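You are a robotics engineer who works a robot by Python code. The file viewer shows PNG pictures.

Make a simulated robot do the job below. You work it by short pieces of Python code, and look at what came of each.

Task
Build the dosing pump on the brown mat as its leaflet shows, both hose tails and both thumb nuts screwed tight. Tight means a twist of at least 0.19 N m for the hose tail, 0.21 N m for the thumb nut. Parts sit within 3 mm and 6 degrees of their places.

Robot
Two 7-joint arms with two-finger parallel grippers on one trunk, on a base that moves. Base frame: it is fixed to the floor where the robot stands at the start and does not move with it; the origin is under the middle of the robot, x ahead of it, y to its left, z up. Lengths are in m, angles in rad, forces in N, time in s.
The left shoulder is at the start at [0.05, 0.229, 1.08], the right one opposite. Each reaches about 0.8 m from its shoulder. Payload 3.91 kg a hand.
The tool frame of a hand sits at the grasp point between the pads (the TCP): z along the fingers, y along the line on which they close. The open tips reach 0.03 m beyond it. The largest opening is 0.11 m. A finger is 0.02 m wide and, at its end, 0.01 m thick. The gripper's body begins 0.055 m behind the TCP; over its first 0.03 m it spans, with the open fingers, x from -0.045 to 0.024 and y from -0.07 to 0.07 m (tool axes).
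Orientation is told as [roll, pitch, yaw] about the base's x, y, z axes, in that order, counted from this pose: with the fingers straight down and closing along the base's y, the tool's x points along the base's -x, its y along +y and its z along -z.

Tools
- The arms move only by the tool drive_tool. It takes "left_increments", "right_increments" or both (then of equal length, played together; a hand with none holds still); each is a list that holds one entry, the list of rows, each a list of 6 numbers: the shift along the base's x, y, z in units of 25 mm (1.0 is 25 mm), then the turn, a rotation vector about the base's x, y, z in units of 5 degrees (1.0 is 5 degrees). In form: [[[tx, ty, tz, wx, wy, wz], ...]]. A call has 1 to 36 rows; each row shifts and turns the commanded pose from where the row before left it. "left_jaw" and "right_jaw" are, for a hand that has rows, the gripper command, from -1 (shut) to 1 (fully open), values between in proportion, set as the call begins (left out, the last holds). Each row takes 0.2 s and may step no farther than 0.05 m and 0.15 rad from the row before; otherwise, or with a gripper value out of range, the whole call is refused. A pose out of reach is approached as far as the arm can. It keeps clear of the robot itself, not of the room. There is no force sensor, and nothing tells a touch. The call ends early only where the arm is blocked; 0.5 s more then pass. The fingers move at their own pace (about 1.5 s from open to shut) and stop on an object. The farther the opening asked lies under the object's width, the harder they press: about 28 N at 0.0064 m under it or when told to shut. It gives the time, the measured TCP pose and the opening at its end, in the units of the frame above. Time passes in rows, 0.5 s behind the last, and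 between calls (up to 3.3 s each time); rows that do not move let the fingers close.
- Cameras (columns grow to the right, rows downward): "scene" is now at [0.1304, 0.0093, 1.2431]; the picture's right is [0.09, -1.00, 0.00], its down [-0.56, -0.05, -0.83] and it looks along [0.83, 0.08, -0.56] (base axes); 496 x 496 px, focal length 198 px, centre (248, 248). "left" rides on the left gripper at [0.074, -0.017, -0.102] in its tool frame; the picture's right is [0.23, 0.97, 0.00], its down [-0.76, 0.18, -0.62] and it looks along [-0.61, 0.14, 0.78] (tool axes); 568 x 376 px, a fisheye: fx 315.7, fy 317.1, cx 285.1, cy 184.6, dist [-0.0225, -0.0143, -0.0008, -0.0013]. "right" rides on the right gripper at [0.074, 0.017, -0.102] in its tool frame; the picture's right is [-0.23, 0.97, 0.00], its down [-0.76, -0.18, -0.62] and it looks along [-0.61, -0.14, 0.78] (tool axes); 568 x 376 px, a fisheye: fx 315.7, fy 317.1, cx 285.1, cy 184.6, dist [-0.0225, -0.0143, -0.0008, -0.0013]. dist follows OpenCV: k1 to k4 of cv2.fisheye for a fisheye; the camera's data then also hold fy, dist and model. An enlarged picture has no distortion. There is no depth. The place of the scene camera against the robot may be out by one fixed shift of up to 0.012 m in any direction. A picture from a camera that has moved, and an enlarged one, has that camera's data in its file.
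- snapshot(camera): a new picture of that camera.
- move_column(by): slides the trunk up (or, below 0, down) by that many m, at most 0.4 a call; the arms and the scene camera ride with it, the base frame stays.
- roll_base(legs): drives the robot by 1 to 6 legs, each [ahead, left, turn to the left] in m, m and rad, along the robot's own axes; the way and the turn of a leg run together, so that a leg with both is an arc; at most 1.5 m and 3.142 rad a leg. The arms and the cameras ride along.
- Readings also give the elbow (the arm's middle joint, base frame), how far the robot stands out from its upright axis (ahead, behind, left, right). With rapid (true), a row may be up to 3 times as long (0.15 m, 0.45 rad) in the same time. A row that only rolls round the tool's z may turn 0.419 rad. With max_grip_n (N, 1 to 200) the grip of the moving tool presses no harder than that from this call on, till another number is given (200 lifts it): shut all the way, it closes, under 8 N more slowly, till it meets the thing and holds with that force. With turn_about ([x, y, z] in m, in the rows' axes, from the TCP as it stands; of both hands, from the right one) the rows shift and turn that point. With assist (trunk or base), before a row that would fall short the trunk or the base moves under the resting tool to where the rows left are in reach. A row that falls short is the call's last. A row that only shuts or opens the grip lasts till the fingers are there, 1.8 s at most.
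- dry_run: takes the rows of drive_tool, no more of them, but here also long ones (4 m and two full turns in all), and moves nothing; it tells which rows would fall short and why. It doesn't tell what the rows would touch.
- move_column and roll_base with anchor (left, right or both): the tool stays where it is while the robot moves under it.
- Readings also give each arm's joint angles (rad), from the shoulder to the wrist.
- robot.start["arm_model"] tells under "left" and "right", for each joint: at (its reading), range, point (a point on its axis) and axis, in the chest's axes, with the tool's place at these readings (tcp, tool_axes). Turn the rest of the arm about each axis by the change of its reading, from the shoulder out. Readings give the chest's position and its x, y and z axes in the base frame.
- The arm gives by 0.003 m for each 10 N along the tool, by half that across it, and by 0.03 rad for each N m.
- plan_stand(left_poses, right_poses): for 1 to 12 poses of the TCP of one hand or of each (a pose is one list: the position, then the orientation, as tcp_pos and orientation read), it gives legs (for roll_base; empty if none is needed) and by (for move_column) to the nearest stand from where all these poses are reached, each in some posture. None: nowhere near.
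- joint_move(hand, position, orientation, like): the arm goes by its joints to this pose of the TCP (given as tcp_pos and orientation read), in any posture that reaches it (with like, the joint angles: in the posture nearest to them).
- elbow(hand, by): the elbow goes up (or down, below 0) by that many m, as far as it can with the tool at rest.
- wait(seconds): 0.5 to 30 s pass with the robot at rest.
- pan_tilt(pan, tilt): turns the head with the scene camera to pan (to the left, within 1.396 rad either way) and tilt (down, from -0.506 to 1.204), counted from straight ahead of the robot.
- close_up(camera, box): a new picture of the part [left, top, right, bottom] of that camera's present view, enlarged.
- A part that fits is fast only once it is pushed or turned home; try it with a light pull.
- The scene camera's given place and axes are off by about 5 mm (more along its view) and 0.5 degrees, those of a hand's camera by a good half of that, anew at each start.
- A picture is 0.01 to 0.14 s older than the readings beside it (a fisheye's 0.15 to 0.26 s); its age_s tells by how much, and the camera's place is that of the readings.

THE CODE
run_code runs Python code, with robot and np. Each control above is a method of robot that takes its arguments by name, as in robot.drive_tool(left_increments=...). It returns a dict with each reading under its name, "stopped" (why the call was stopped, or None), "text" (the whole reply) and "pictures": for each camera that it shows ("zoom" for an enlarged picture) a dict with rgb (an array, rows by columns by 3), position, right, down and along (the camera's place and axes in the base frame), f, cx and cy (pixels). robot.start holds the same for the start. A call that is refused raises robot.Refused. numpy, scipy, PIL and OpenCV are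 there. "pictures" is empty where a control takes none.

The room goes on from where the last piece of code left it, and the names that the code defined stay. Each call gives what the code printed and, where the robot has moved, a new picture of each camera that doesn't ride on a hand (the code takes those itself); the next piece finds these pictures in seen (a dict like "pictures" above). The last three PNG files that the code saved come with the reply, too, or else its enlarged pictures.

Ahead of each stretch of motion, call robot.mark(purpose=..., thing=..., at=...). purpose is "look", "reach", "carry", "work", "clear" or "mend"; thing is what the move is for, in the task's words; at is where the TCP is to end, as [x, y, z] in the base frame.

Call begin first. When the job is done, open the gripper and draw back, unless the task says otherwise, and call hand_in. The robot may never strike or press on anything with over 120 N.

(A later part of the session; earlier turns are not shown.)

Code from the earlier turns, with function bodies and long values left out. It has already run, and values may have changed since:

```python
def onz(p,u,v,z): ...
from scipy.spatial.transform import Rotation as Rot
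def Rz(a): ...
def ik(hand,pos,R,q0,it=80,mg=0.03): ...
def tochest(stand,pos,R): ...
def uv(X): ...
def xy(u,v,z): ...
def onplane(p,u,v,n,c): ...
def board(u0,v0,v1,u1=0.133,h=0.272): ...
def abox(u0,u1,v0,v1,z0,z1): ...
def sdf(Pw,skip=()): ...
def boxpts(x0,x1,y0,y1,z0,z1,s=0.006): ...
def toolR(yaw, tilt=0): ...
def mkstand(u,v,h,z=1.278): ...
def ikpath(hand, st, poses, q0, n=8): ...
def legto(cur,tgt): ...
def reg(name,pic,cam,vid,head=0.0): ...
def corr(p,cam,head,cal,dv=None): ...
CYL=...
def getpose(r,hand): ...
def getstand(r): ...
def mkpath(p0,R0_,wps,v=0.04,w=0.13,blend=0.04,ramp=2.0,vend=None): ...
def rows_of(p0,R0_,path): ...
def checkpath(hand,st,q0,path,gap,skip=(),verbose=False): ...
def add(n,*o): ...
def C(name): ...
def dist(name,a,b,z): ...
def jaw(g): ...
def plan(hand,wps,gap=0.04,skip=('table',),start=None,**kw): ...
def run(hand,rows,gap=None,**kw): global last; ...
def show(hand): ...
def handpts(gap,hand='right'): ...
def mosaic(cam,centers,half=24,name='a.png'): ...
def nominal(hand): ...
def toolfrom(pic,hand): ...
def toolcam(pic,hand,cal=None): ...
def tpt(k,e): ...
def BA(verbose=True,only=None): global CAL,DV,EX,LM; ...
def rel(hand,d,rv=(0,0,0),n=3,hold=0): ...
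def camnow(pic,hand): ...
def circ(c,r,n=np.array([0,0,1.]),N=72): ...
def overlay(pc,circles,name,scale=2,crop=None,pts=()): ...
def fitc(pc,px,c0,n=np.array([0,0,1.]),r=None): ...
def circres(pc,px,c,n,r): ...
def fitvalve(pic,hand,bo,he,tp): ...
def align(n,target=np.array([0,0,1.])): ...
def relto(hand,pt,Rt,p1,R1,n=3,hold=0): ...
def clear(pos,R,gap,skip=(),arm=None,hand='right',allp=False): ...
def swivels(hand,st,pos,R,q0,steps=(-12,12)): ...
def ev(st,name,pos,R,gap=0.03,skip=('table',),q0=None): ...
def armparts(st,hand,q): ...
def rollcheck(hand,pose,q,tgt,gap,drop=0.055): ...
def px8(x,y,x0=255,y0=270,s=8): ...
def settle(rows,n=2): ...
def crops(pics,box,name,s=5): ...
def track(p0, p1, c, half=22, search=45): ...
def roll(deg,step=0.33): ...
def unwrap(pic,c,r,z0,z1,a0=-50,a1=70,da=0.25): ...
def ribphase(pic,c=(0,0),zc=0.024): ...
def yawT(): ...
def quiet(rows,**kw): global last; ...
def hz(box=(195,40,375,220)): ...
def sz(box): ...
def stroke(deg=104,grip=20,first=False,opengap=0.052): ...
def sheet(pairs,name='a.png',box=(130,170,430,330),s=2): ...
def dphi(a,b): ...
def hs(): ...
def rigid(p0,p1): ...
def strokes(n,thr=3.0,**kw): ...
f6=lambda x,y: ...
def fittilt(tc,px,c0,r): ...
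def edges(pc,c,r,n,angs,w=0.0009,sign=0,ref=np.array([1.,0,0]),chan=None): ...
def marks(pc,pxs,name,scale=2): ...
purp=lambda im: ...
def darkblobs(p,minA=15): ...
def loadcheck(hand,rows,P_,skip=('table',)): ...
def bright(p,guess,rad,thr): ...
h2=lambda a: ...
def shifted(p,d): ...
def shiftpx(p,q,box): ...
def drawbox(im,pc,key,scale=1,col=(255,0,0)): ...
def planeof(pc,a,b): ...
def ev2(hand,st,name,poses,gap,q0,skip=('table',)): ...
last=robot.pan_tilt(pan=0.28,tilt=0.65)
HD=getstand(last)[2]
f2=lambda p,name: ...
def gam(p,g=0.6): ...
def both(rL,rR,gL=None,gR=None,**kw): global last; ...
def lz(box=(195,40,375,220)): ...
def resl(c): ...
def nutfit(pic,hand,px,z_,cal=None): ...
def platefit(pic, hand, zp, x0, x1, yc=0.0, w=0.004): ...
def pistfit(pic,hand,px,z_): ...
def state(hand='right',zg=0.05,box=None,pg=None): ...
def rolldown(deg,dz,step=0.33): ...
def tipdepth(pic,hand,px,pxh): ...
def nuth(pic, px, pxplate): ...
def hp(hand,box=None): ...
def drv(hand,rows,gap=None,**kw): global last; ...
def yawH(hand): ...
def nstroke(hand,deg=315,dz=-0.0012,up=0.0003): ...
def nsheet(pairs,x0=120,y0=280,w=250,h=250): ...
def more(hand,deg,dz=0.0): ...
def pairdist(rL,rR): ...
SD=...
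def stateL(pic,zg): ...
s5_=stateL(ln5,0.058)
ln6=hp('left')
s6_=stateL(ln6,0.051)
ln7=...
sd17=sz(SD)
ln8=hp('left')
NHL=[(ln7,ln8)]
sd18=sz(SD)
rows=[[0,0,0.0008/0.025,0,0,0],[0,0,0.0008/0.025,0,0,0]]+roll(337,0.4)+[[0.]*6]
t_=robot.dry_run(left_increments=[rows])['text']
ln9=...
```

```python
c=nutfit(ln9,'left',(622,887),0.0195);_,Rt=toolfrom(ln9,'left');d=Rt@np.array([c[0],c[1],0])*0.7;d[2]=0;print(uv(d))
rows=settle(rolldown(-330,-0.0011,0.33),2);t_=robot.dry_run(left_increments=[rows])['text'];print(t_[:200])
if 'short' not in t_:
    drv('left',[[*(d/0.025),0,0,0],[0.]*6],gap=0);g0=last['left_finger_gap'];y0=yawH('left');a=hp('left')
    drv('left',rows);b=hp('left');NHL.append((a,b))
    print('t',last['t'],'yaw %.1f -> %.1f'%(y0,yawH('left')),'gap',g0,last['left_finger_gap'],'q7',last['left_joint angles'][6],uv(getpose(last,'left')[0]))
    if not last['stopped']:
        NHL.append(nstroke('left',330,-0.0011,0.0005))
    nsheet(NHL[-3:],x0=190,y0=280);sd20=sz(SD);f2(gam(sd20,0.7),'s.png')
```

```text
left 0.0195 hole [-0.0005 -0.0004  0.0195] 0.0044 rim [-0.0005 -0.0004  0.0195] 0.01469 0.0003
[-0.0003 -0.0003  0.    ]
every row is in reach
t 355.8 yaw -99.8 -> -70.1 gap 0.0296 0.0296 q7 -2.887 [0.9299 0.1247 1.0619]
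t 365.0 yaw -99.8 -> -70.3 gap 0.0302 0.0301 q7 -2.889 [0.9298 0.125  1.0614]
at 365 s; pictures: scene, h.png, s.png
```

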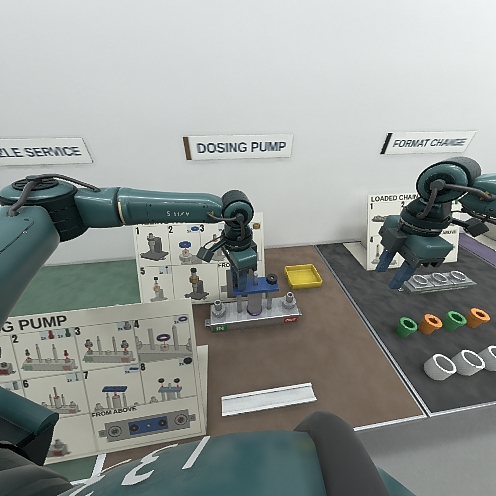

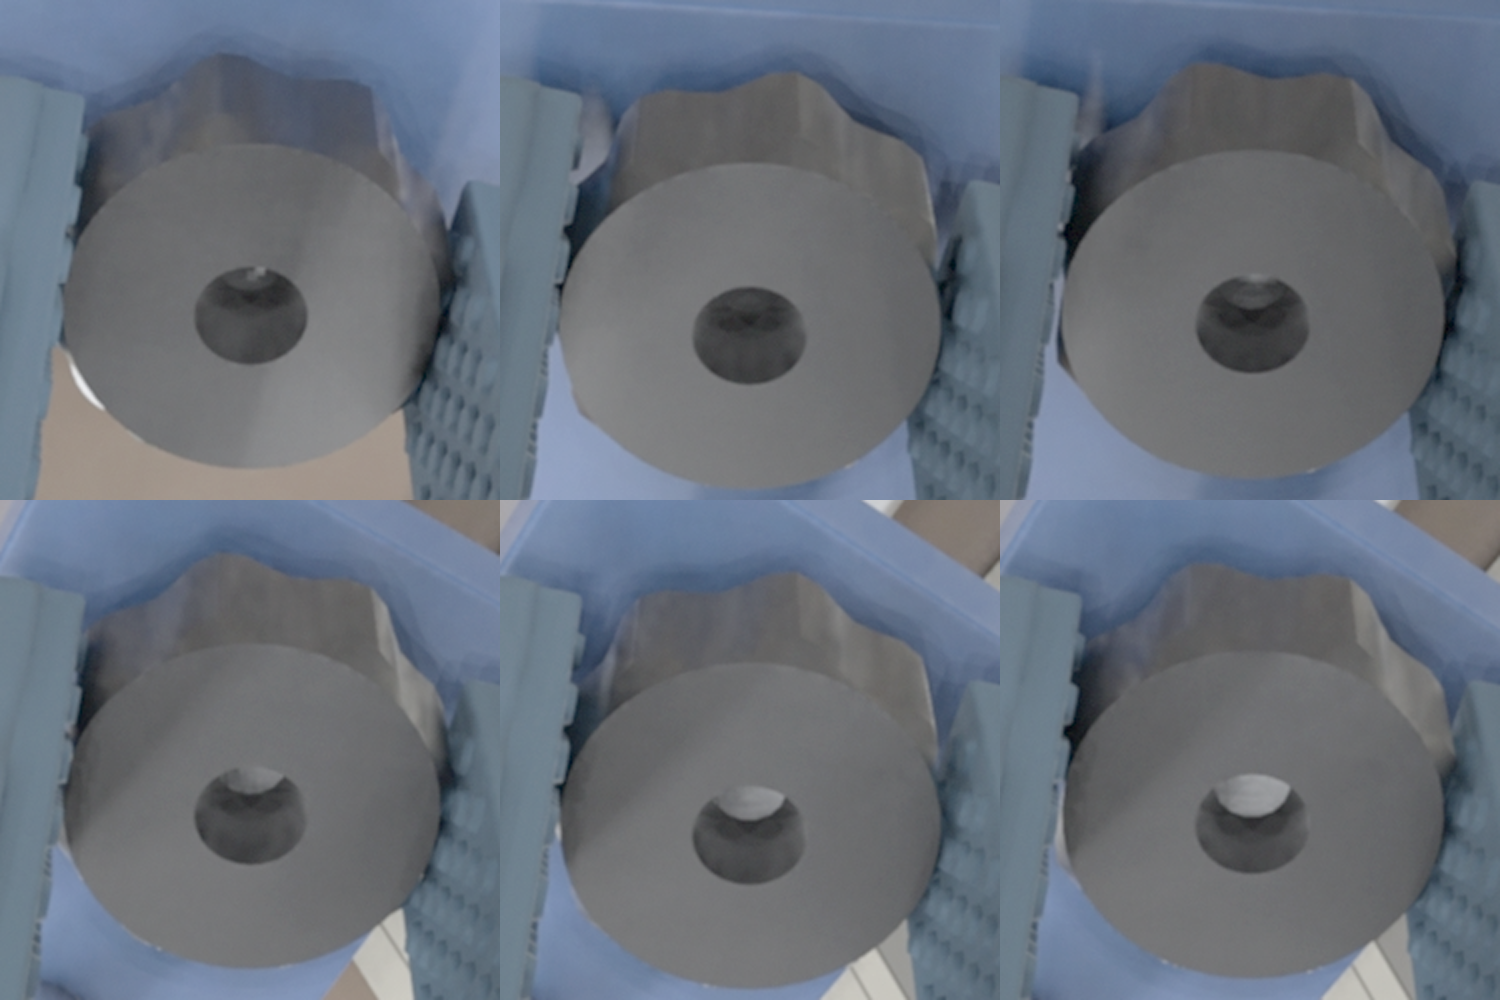

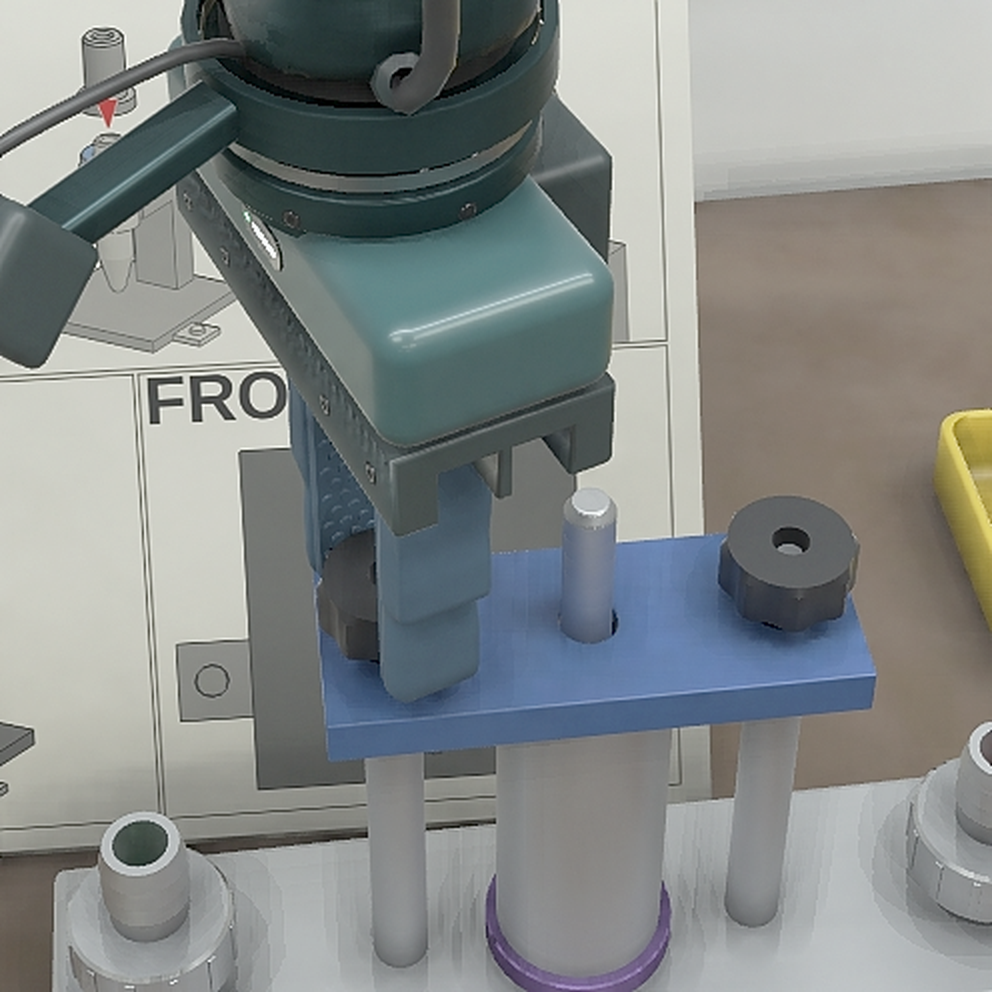

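```python
NHL.append(nstroke('left',330,-0.0011,0.0008))
nsheet(NHL[-3:],x0=190,y0=280)
```

```text
t 373.9 yaw -99.7 -> -70.2 gap 0.0299 0.0299 q7 -2.887 [0.9312 0.1244 1.0614]
at 374 s; pictures: scene, h.png
```

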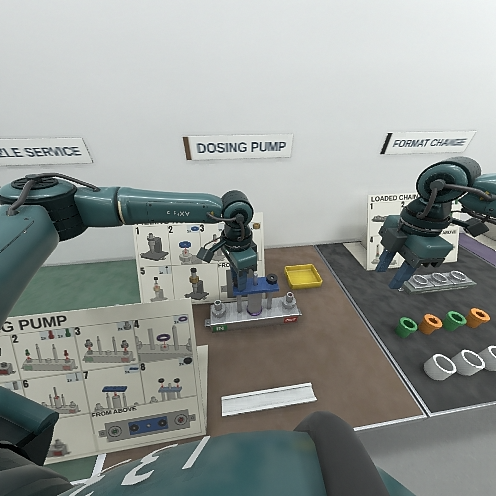

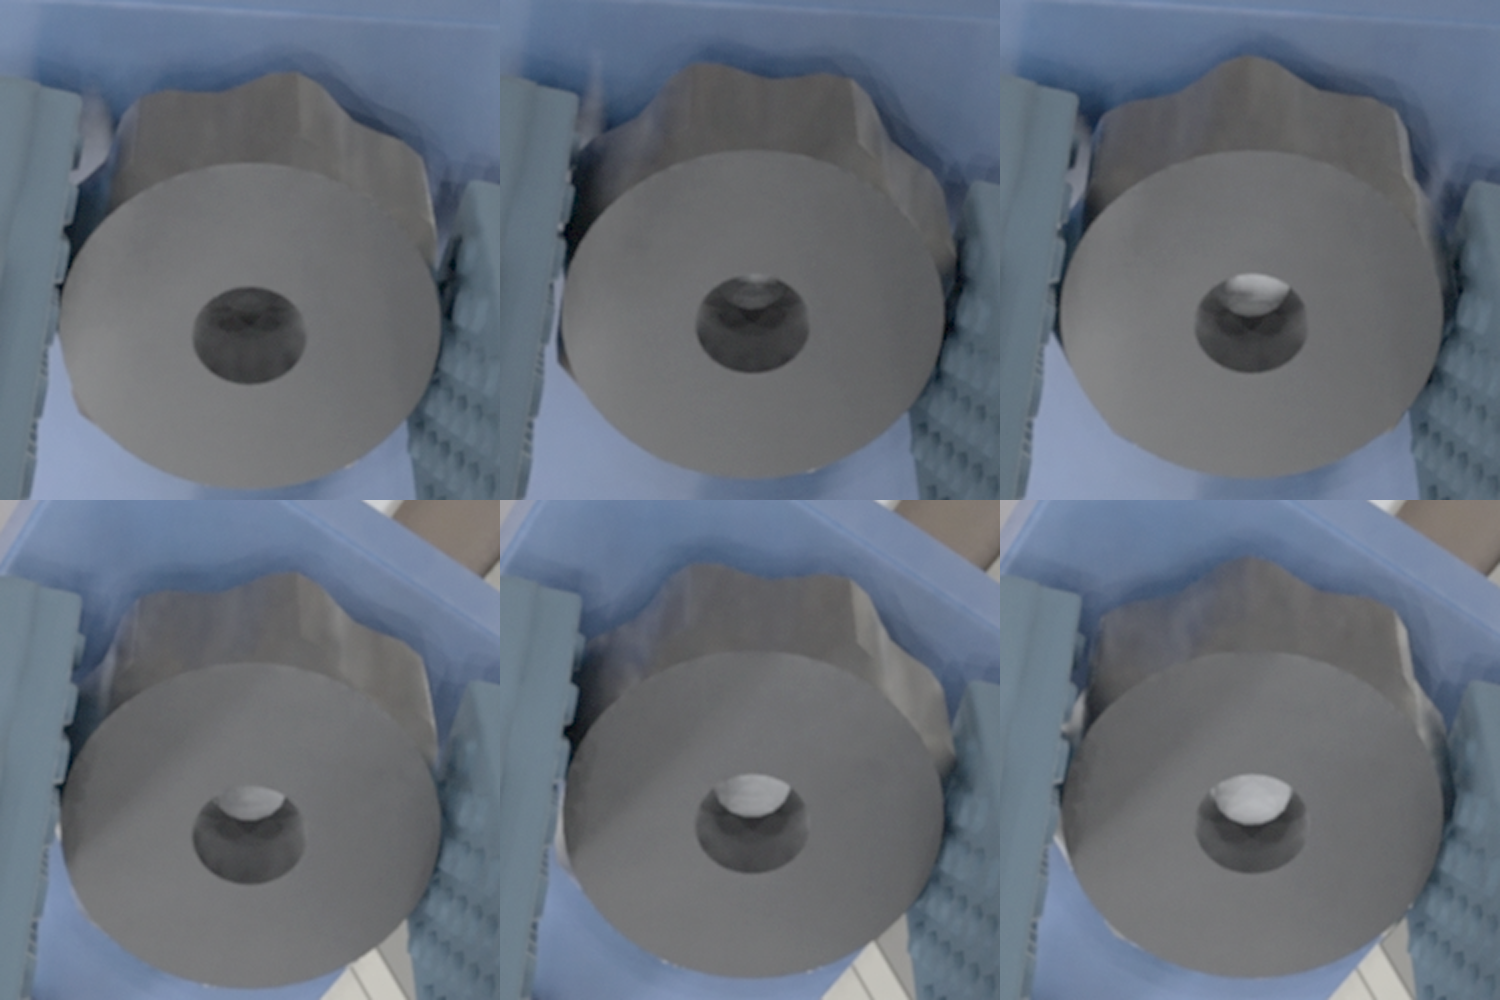

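```python
drv('left',[[0,0,0.0008/0.025,0,0,0]]+roll(330,0.4),gap=0.038)
drv('left',[[0.]*6],gap=0);g0=last['left_finger_gap'];y0=yawH('left');a=hp('left')
drv('left',settle(rolldown(-210,-0.0007,0.33),2));b=hp('left')
print('t',last['t'],'yaw %.2f -> %.2f (want %.2f)'%(y0,yawH('left'),(y0-210+180)%360-180),'gap',g0,last['left_finger_gap'],'q7',last['left_joint angles'][6],uv(getpose(last,'left')[0]))
NHL.append((a,b));nsheet(NHL[-2:],x0=190,y0=280);sd21=sz(SD);f2(gam(sd21,0.7),'s.png')
```

```text
t 381.8 yaw -99.94 -> 49.94 (want 50.06) gap 0.0297 0.0297 q7 -0.798 [0.9312 0.1249 1.061 ]
at 382 s; pictures: scene, h.png, s.png
```

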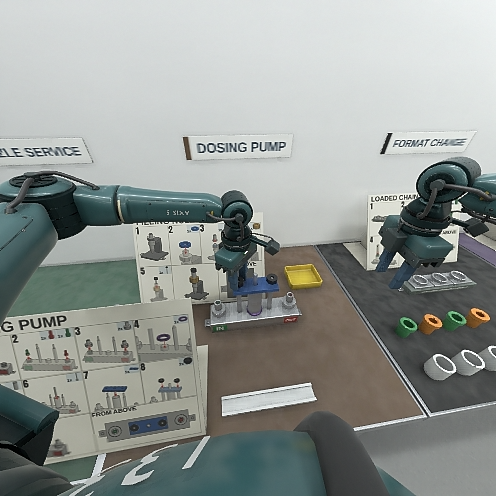

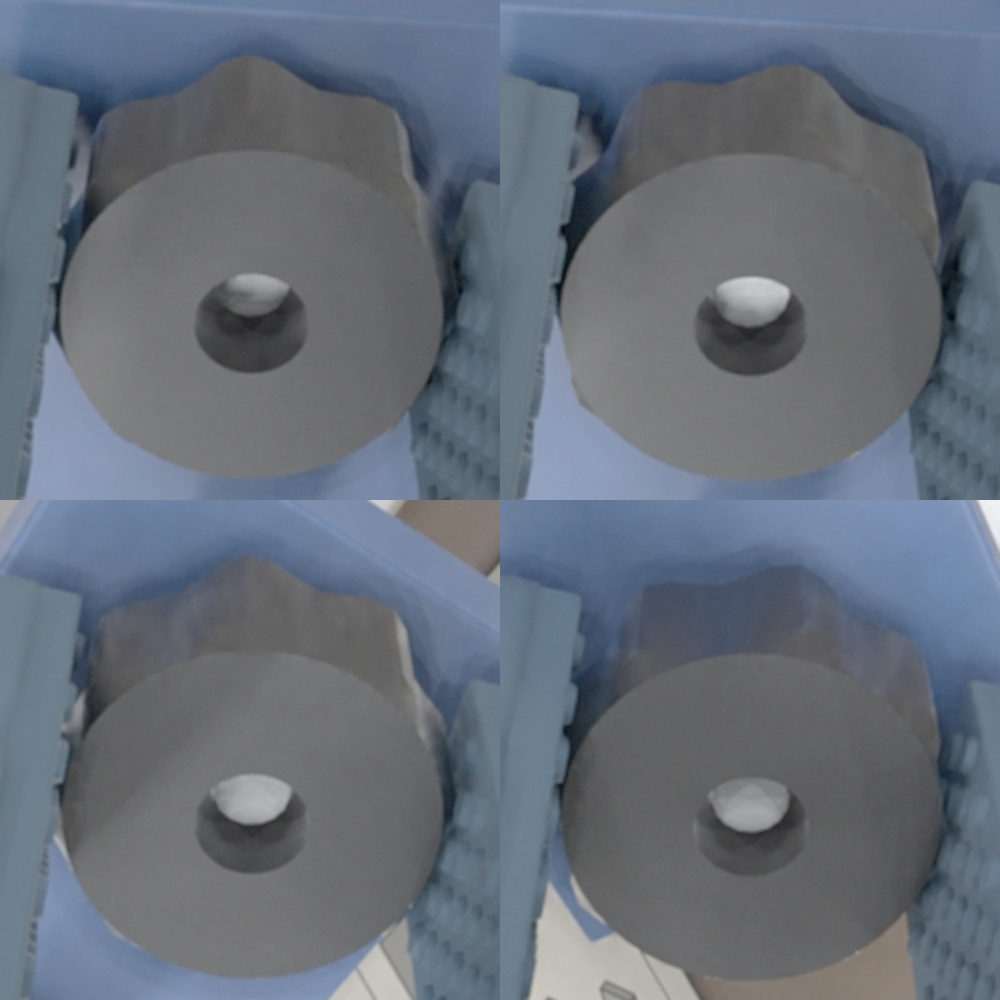

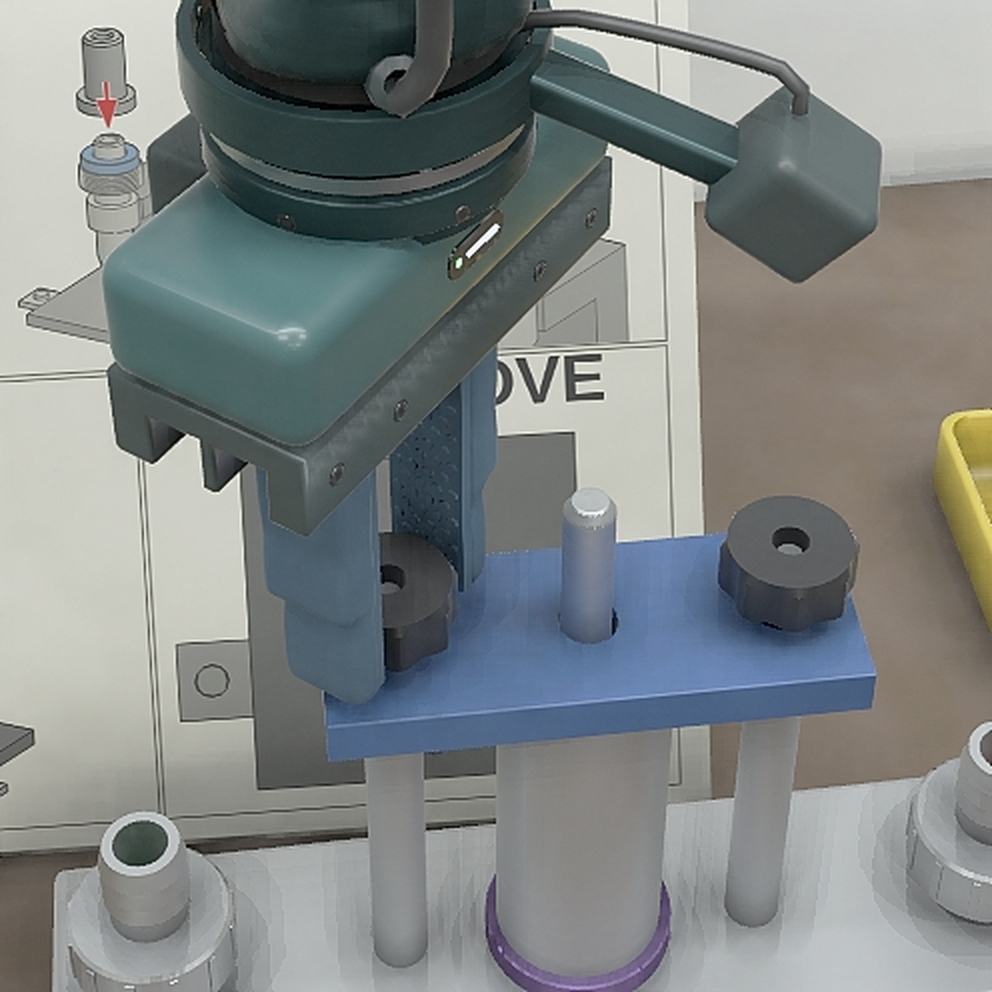

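```python
b2=more('left',80,-0.0002);NHL.append((b,b2));nsheet(NHL[-2:],x0=190,y0=280)
```

```text
t 383.9 yaw 49.94 -> -29.81 (lag 0.24) gap 0.0297 q7 -2.185 [0.9305 0.1254 1.0598]
at 384 s; pictures: scene, h.png
```

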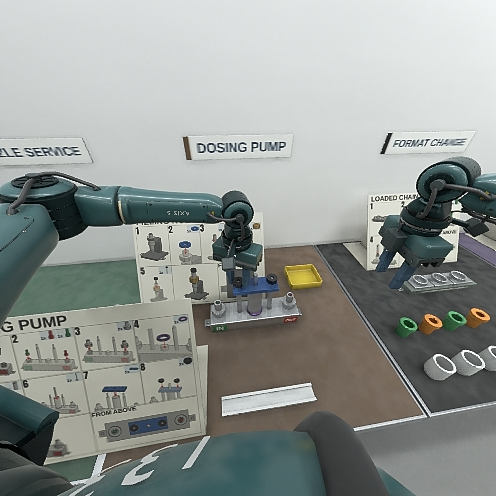

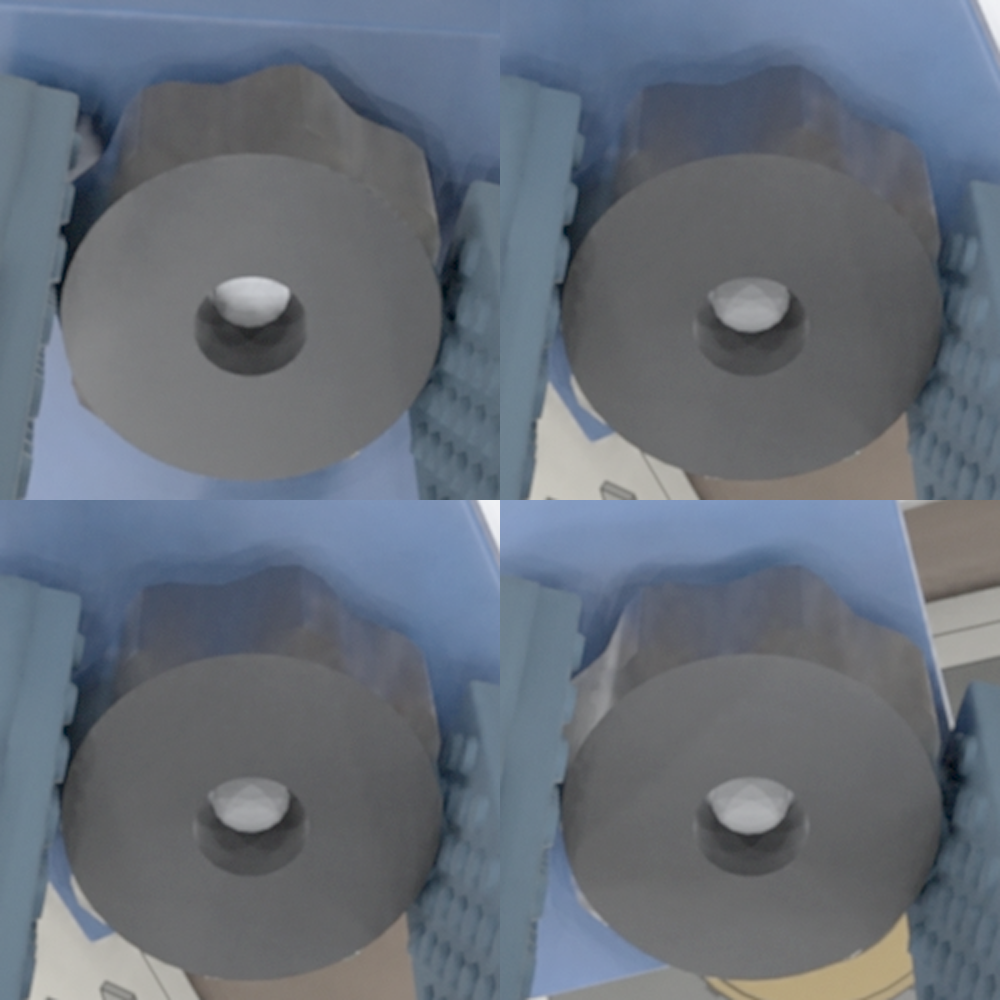

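```python
b3=more('left',28,0);NHL.append((b2,b3));nsheet(NHL[-2:],x0=190,y0=280);sd22=sz(SD);f2(gam(sd22,0.7),'s.png')
```

```text
t 385.2 yaw -29.81 -> -56.97 (lag 0.84) gap 0.0296 q7 -2.658 [0.9305 0.1253 1.0598]
at 385 s; pictures: scene, h.png, s.png
```

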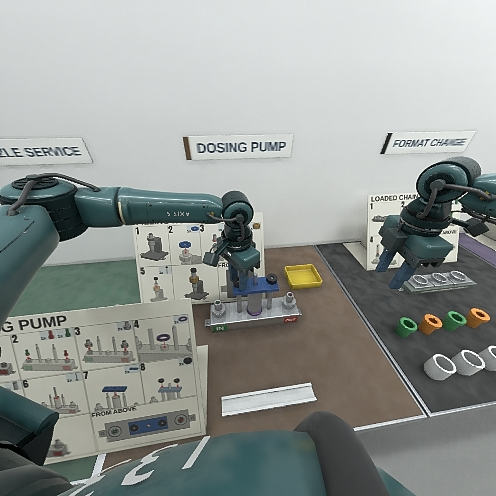

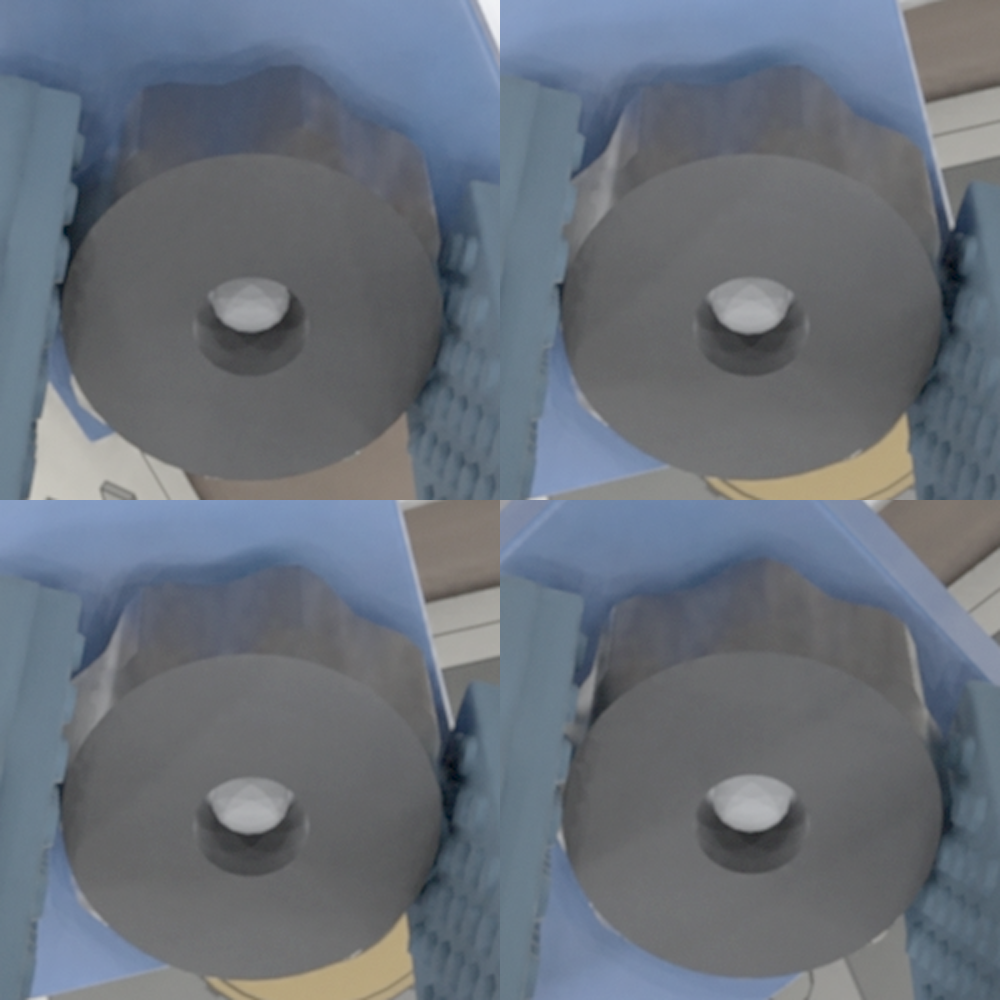

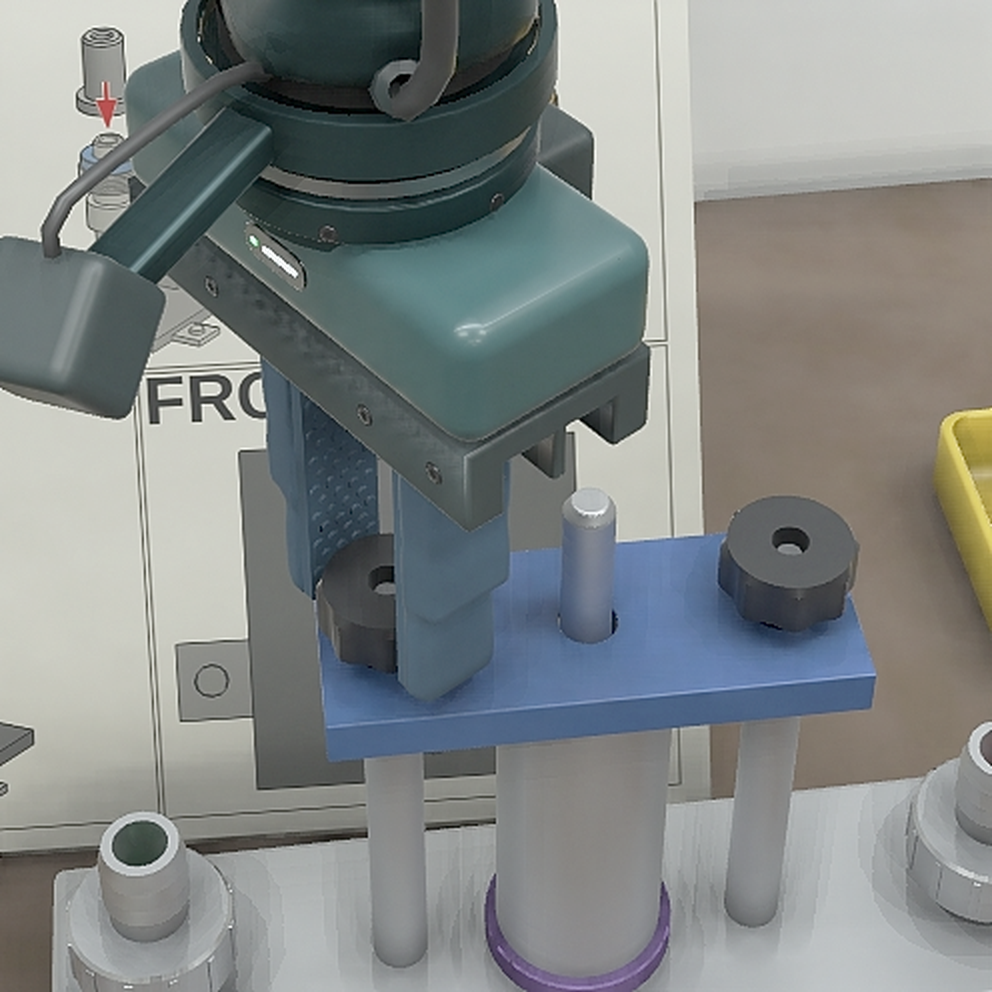

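```python
robot.mark(purpose='clear',thing='thumb nut',at=[float(x) for x in xy(0.88,0.28,1.235)])
y0=yawH('left')
drv('left',[[0.]*6,[0,0,0.002/0.025,0,0,0]],gap=0.04)
print('spring back deg',round(yawH('left')-y0,2),last['left_finger_gap'])
CYL['nutL']=(0.931,0.1255,1.02,1.042,0.0165)
pL,RL=getpose(last,'left')
rows=plan('left',[(pL+[0,0,0.05],RL,0.025),(xy(0.88,0.28,1.235),toolR(-25),0.04)],gap=0.04,skip=('table',))
```

```text
spring back deg -0.97 0.0403
rows 10 ik err 0.0001 q [ 1.98  1.14 -1.56  2.08 -1.23  1.82 -2.18] [(0.0023, 0, ('fing', 'nutL')), (0.0136, 0, ('fing', 'rodLt')), (0.0138, 0, ('fing', 'plate')), (0.0221, 0, ('fing', 'pistonP')), (0.0272, 0, ('fing', 'cylP'))]
dry: every row is in reach
at 386 s; pictures: scene
```

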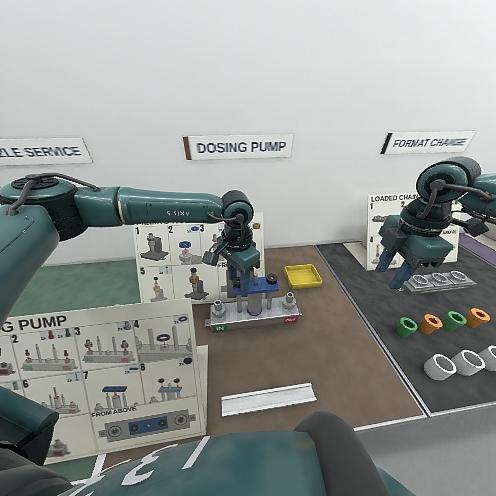

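```python
p_,R_=pL.copy(),RL.copy();m=9
for r_ in rows:
    p_=p_+np.array(r_[:3])*0.025;R_=Rot.from_rotvec(np.array(r_[3:])*np.radians(5)).as_matrix()@R_
    m=min(m,min(c_[0] for c_ in clear(p_,R_,0.04,('table',),None,'left',allp=True) if c_[2] in('pumpleaf','nozleaf')))
print('leaflet clearance',m)
if m>0.025:
    run('left',settle(rows,2))
    fin=sz((198,250,312,345));f2(gam(fin,0.85),'a.png')
    sc=robot.snapshot(camera='scene')['pictures']['scene'];f2(sc,'s.png')
    l=robot.snapshot(camera='left')['pictures']['left'];f2(l,'l.png')
```

```text
leaflet clearance 0.0628
t 388.8 stopped None uvz [0.8799 0.2793 1.2355] rpy(table) [  0.3   0.2 -24.9] gap 0.0403 q [1.988, 1.138, -1.553, 2.073, -1.22, 1.831, -2.178] elbow [0.8117 0.5613 1.3438] chestz 1.2825
at 389 s; pictures: scene, a.png, s.png, l.png
```

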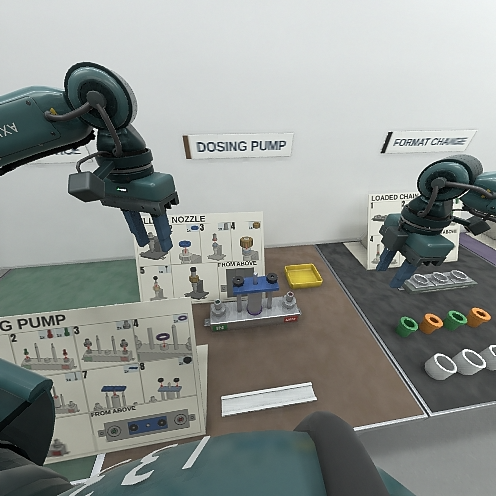

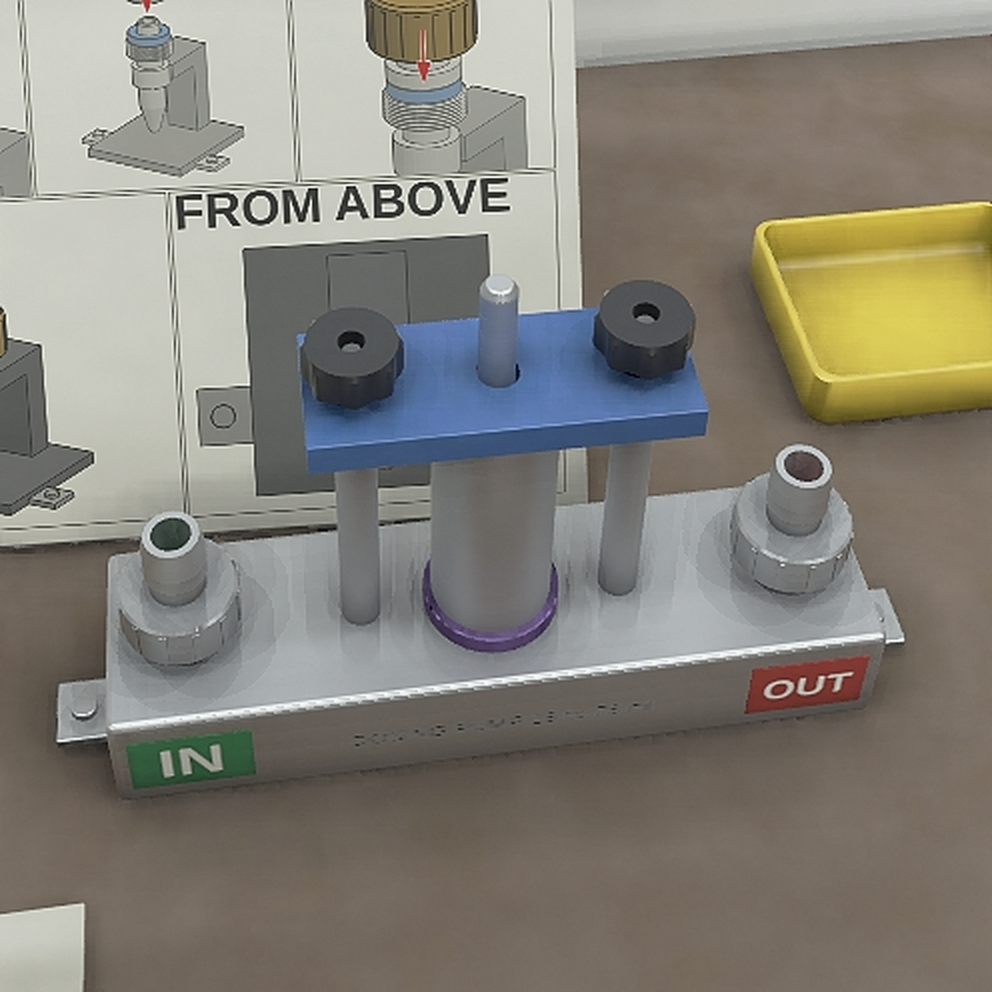

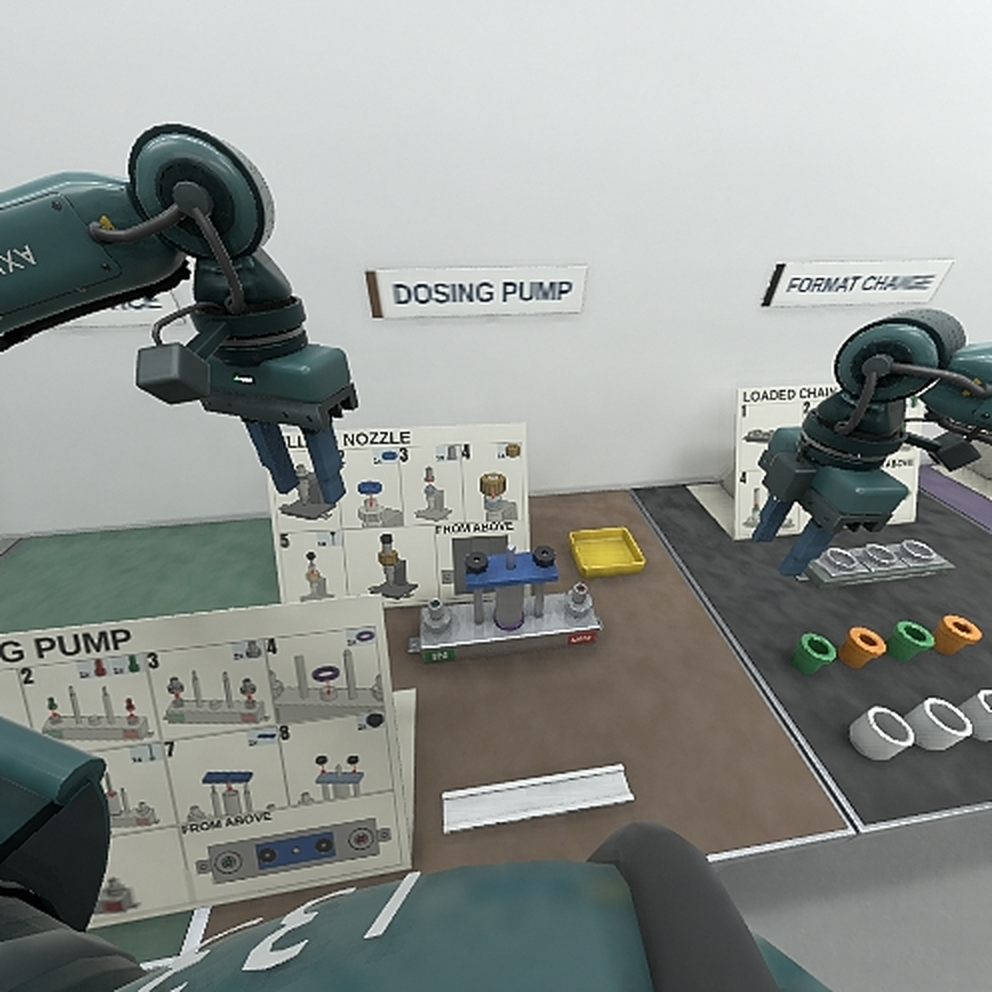

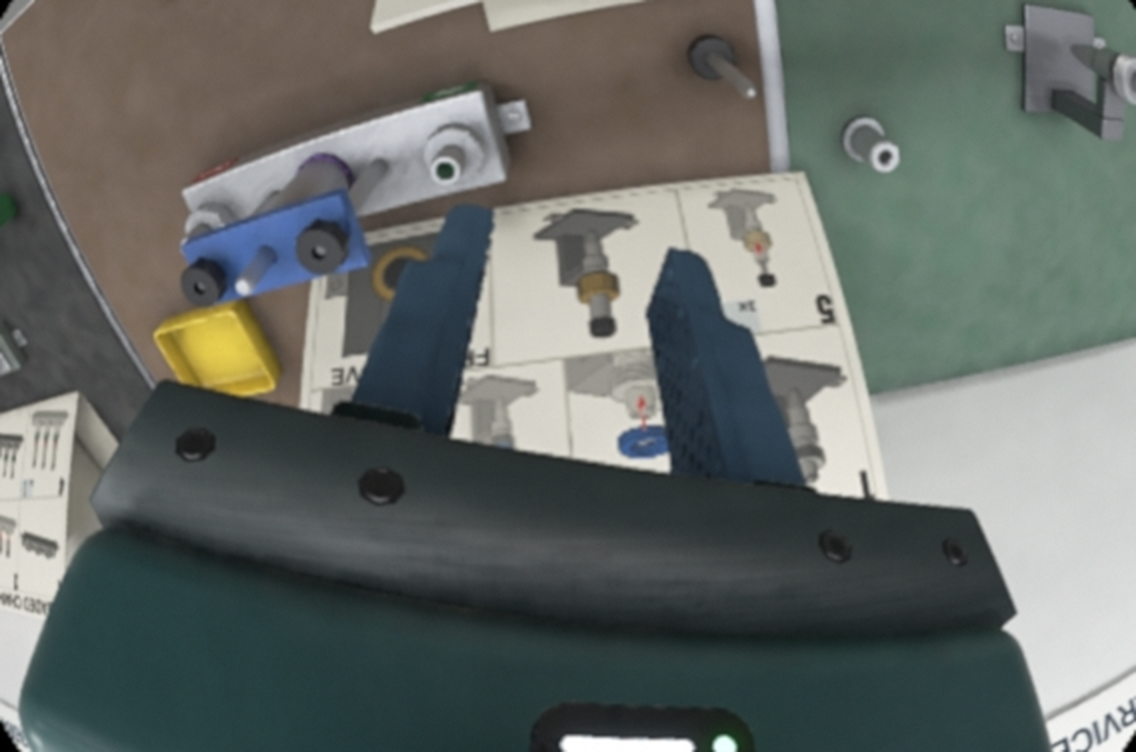

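```python
pl_=camnow(l,'left')
print('needle tip',uv(onz(pl_,*h2((750,92)),0.985)),'was (0.908,0.381)')
print('flange top',uv(onz(pl_,*h2((884,156)),0.91)),'was (0.992,0.503)')
print('leaflet corner',uv(onz(pl_,*h2((805,173)),0.865)),'was (1.0155,0.4485)')
pf=corr(fin,'scene',HD,CAL)
for n_,px,z_ in [('nutL',(350,341),1.0415),('nutR',(645,313),1.0415),('piston',(500,286),1.060),('tailIN',(172,534),0.96),('tailOUT',(803,466),0.96)]: print(n_,uv(onz(pf,*h2(px),z_)))
for n_,px in [('plate FL',(306,446)),('plate FR',(707,410))]: print(n_,uv(onz(pf,*h2(px),1.0215)))
lf=sz((15,385,110,470));f2(gam(lf,0.9),'b.png')
print(last['left_finger_gap'],last['right_finger_gap'])
```

```text
needle tip [0.9067 0.3777 0.985 ] was (0.908,0.381)
flange top [0.988  0.4998 0.91  ] was (0.992,0.503)
leaflet corner [1.015 0.447 0.865] was (1.0155,0.4485)
nutL [0.9309 0.1266 1.0415]
nutR [0.931  0.0347 1.0415]
piston [0.93   0.0809 1.06  ]
tailIN [0.9294 0.1877 0.96  ]
tailOUT [ 0.9303 -0.027   0.96  ]
plate FL [0.9087 0.1425 1.0215]
plate FR [0.9071 0.0191 1.0215]
0.0403 0.04
at 389 s; pictures: b.png
```

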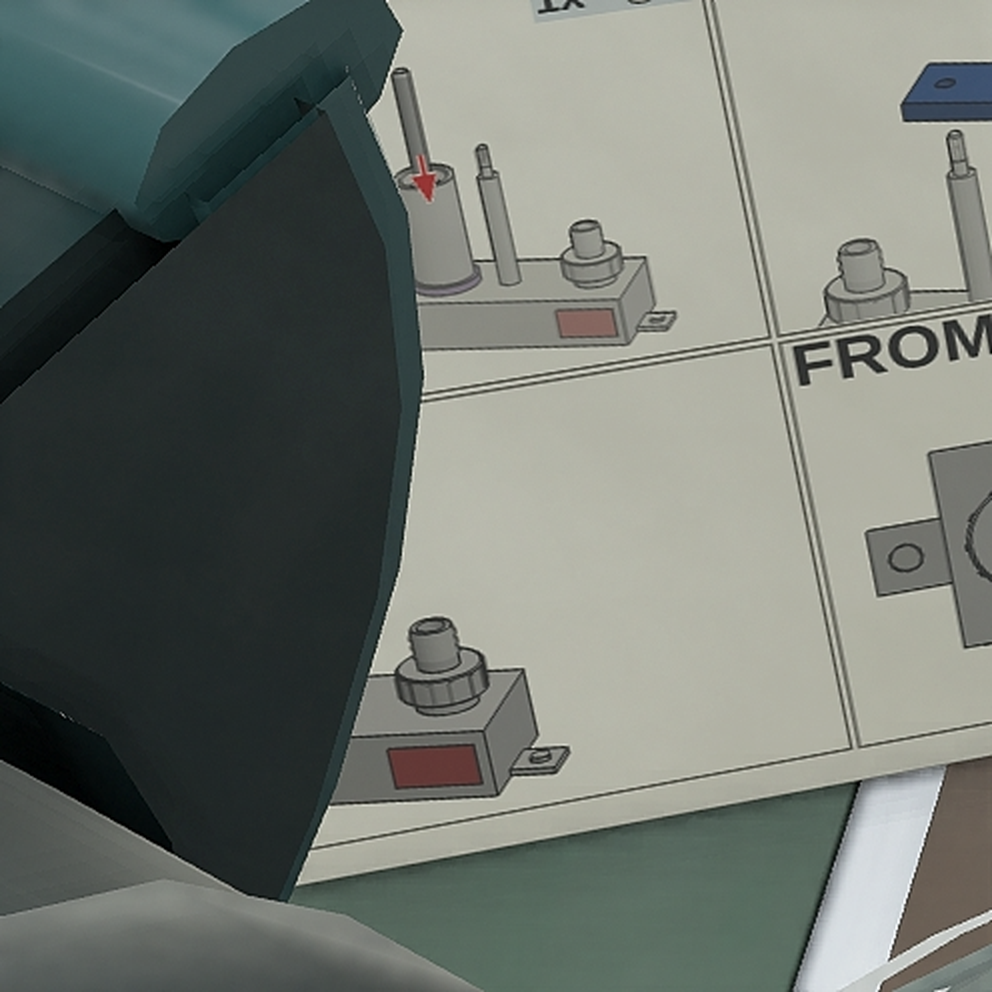

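Request:
hand_in()

```text
Handed in.
```

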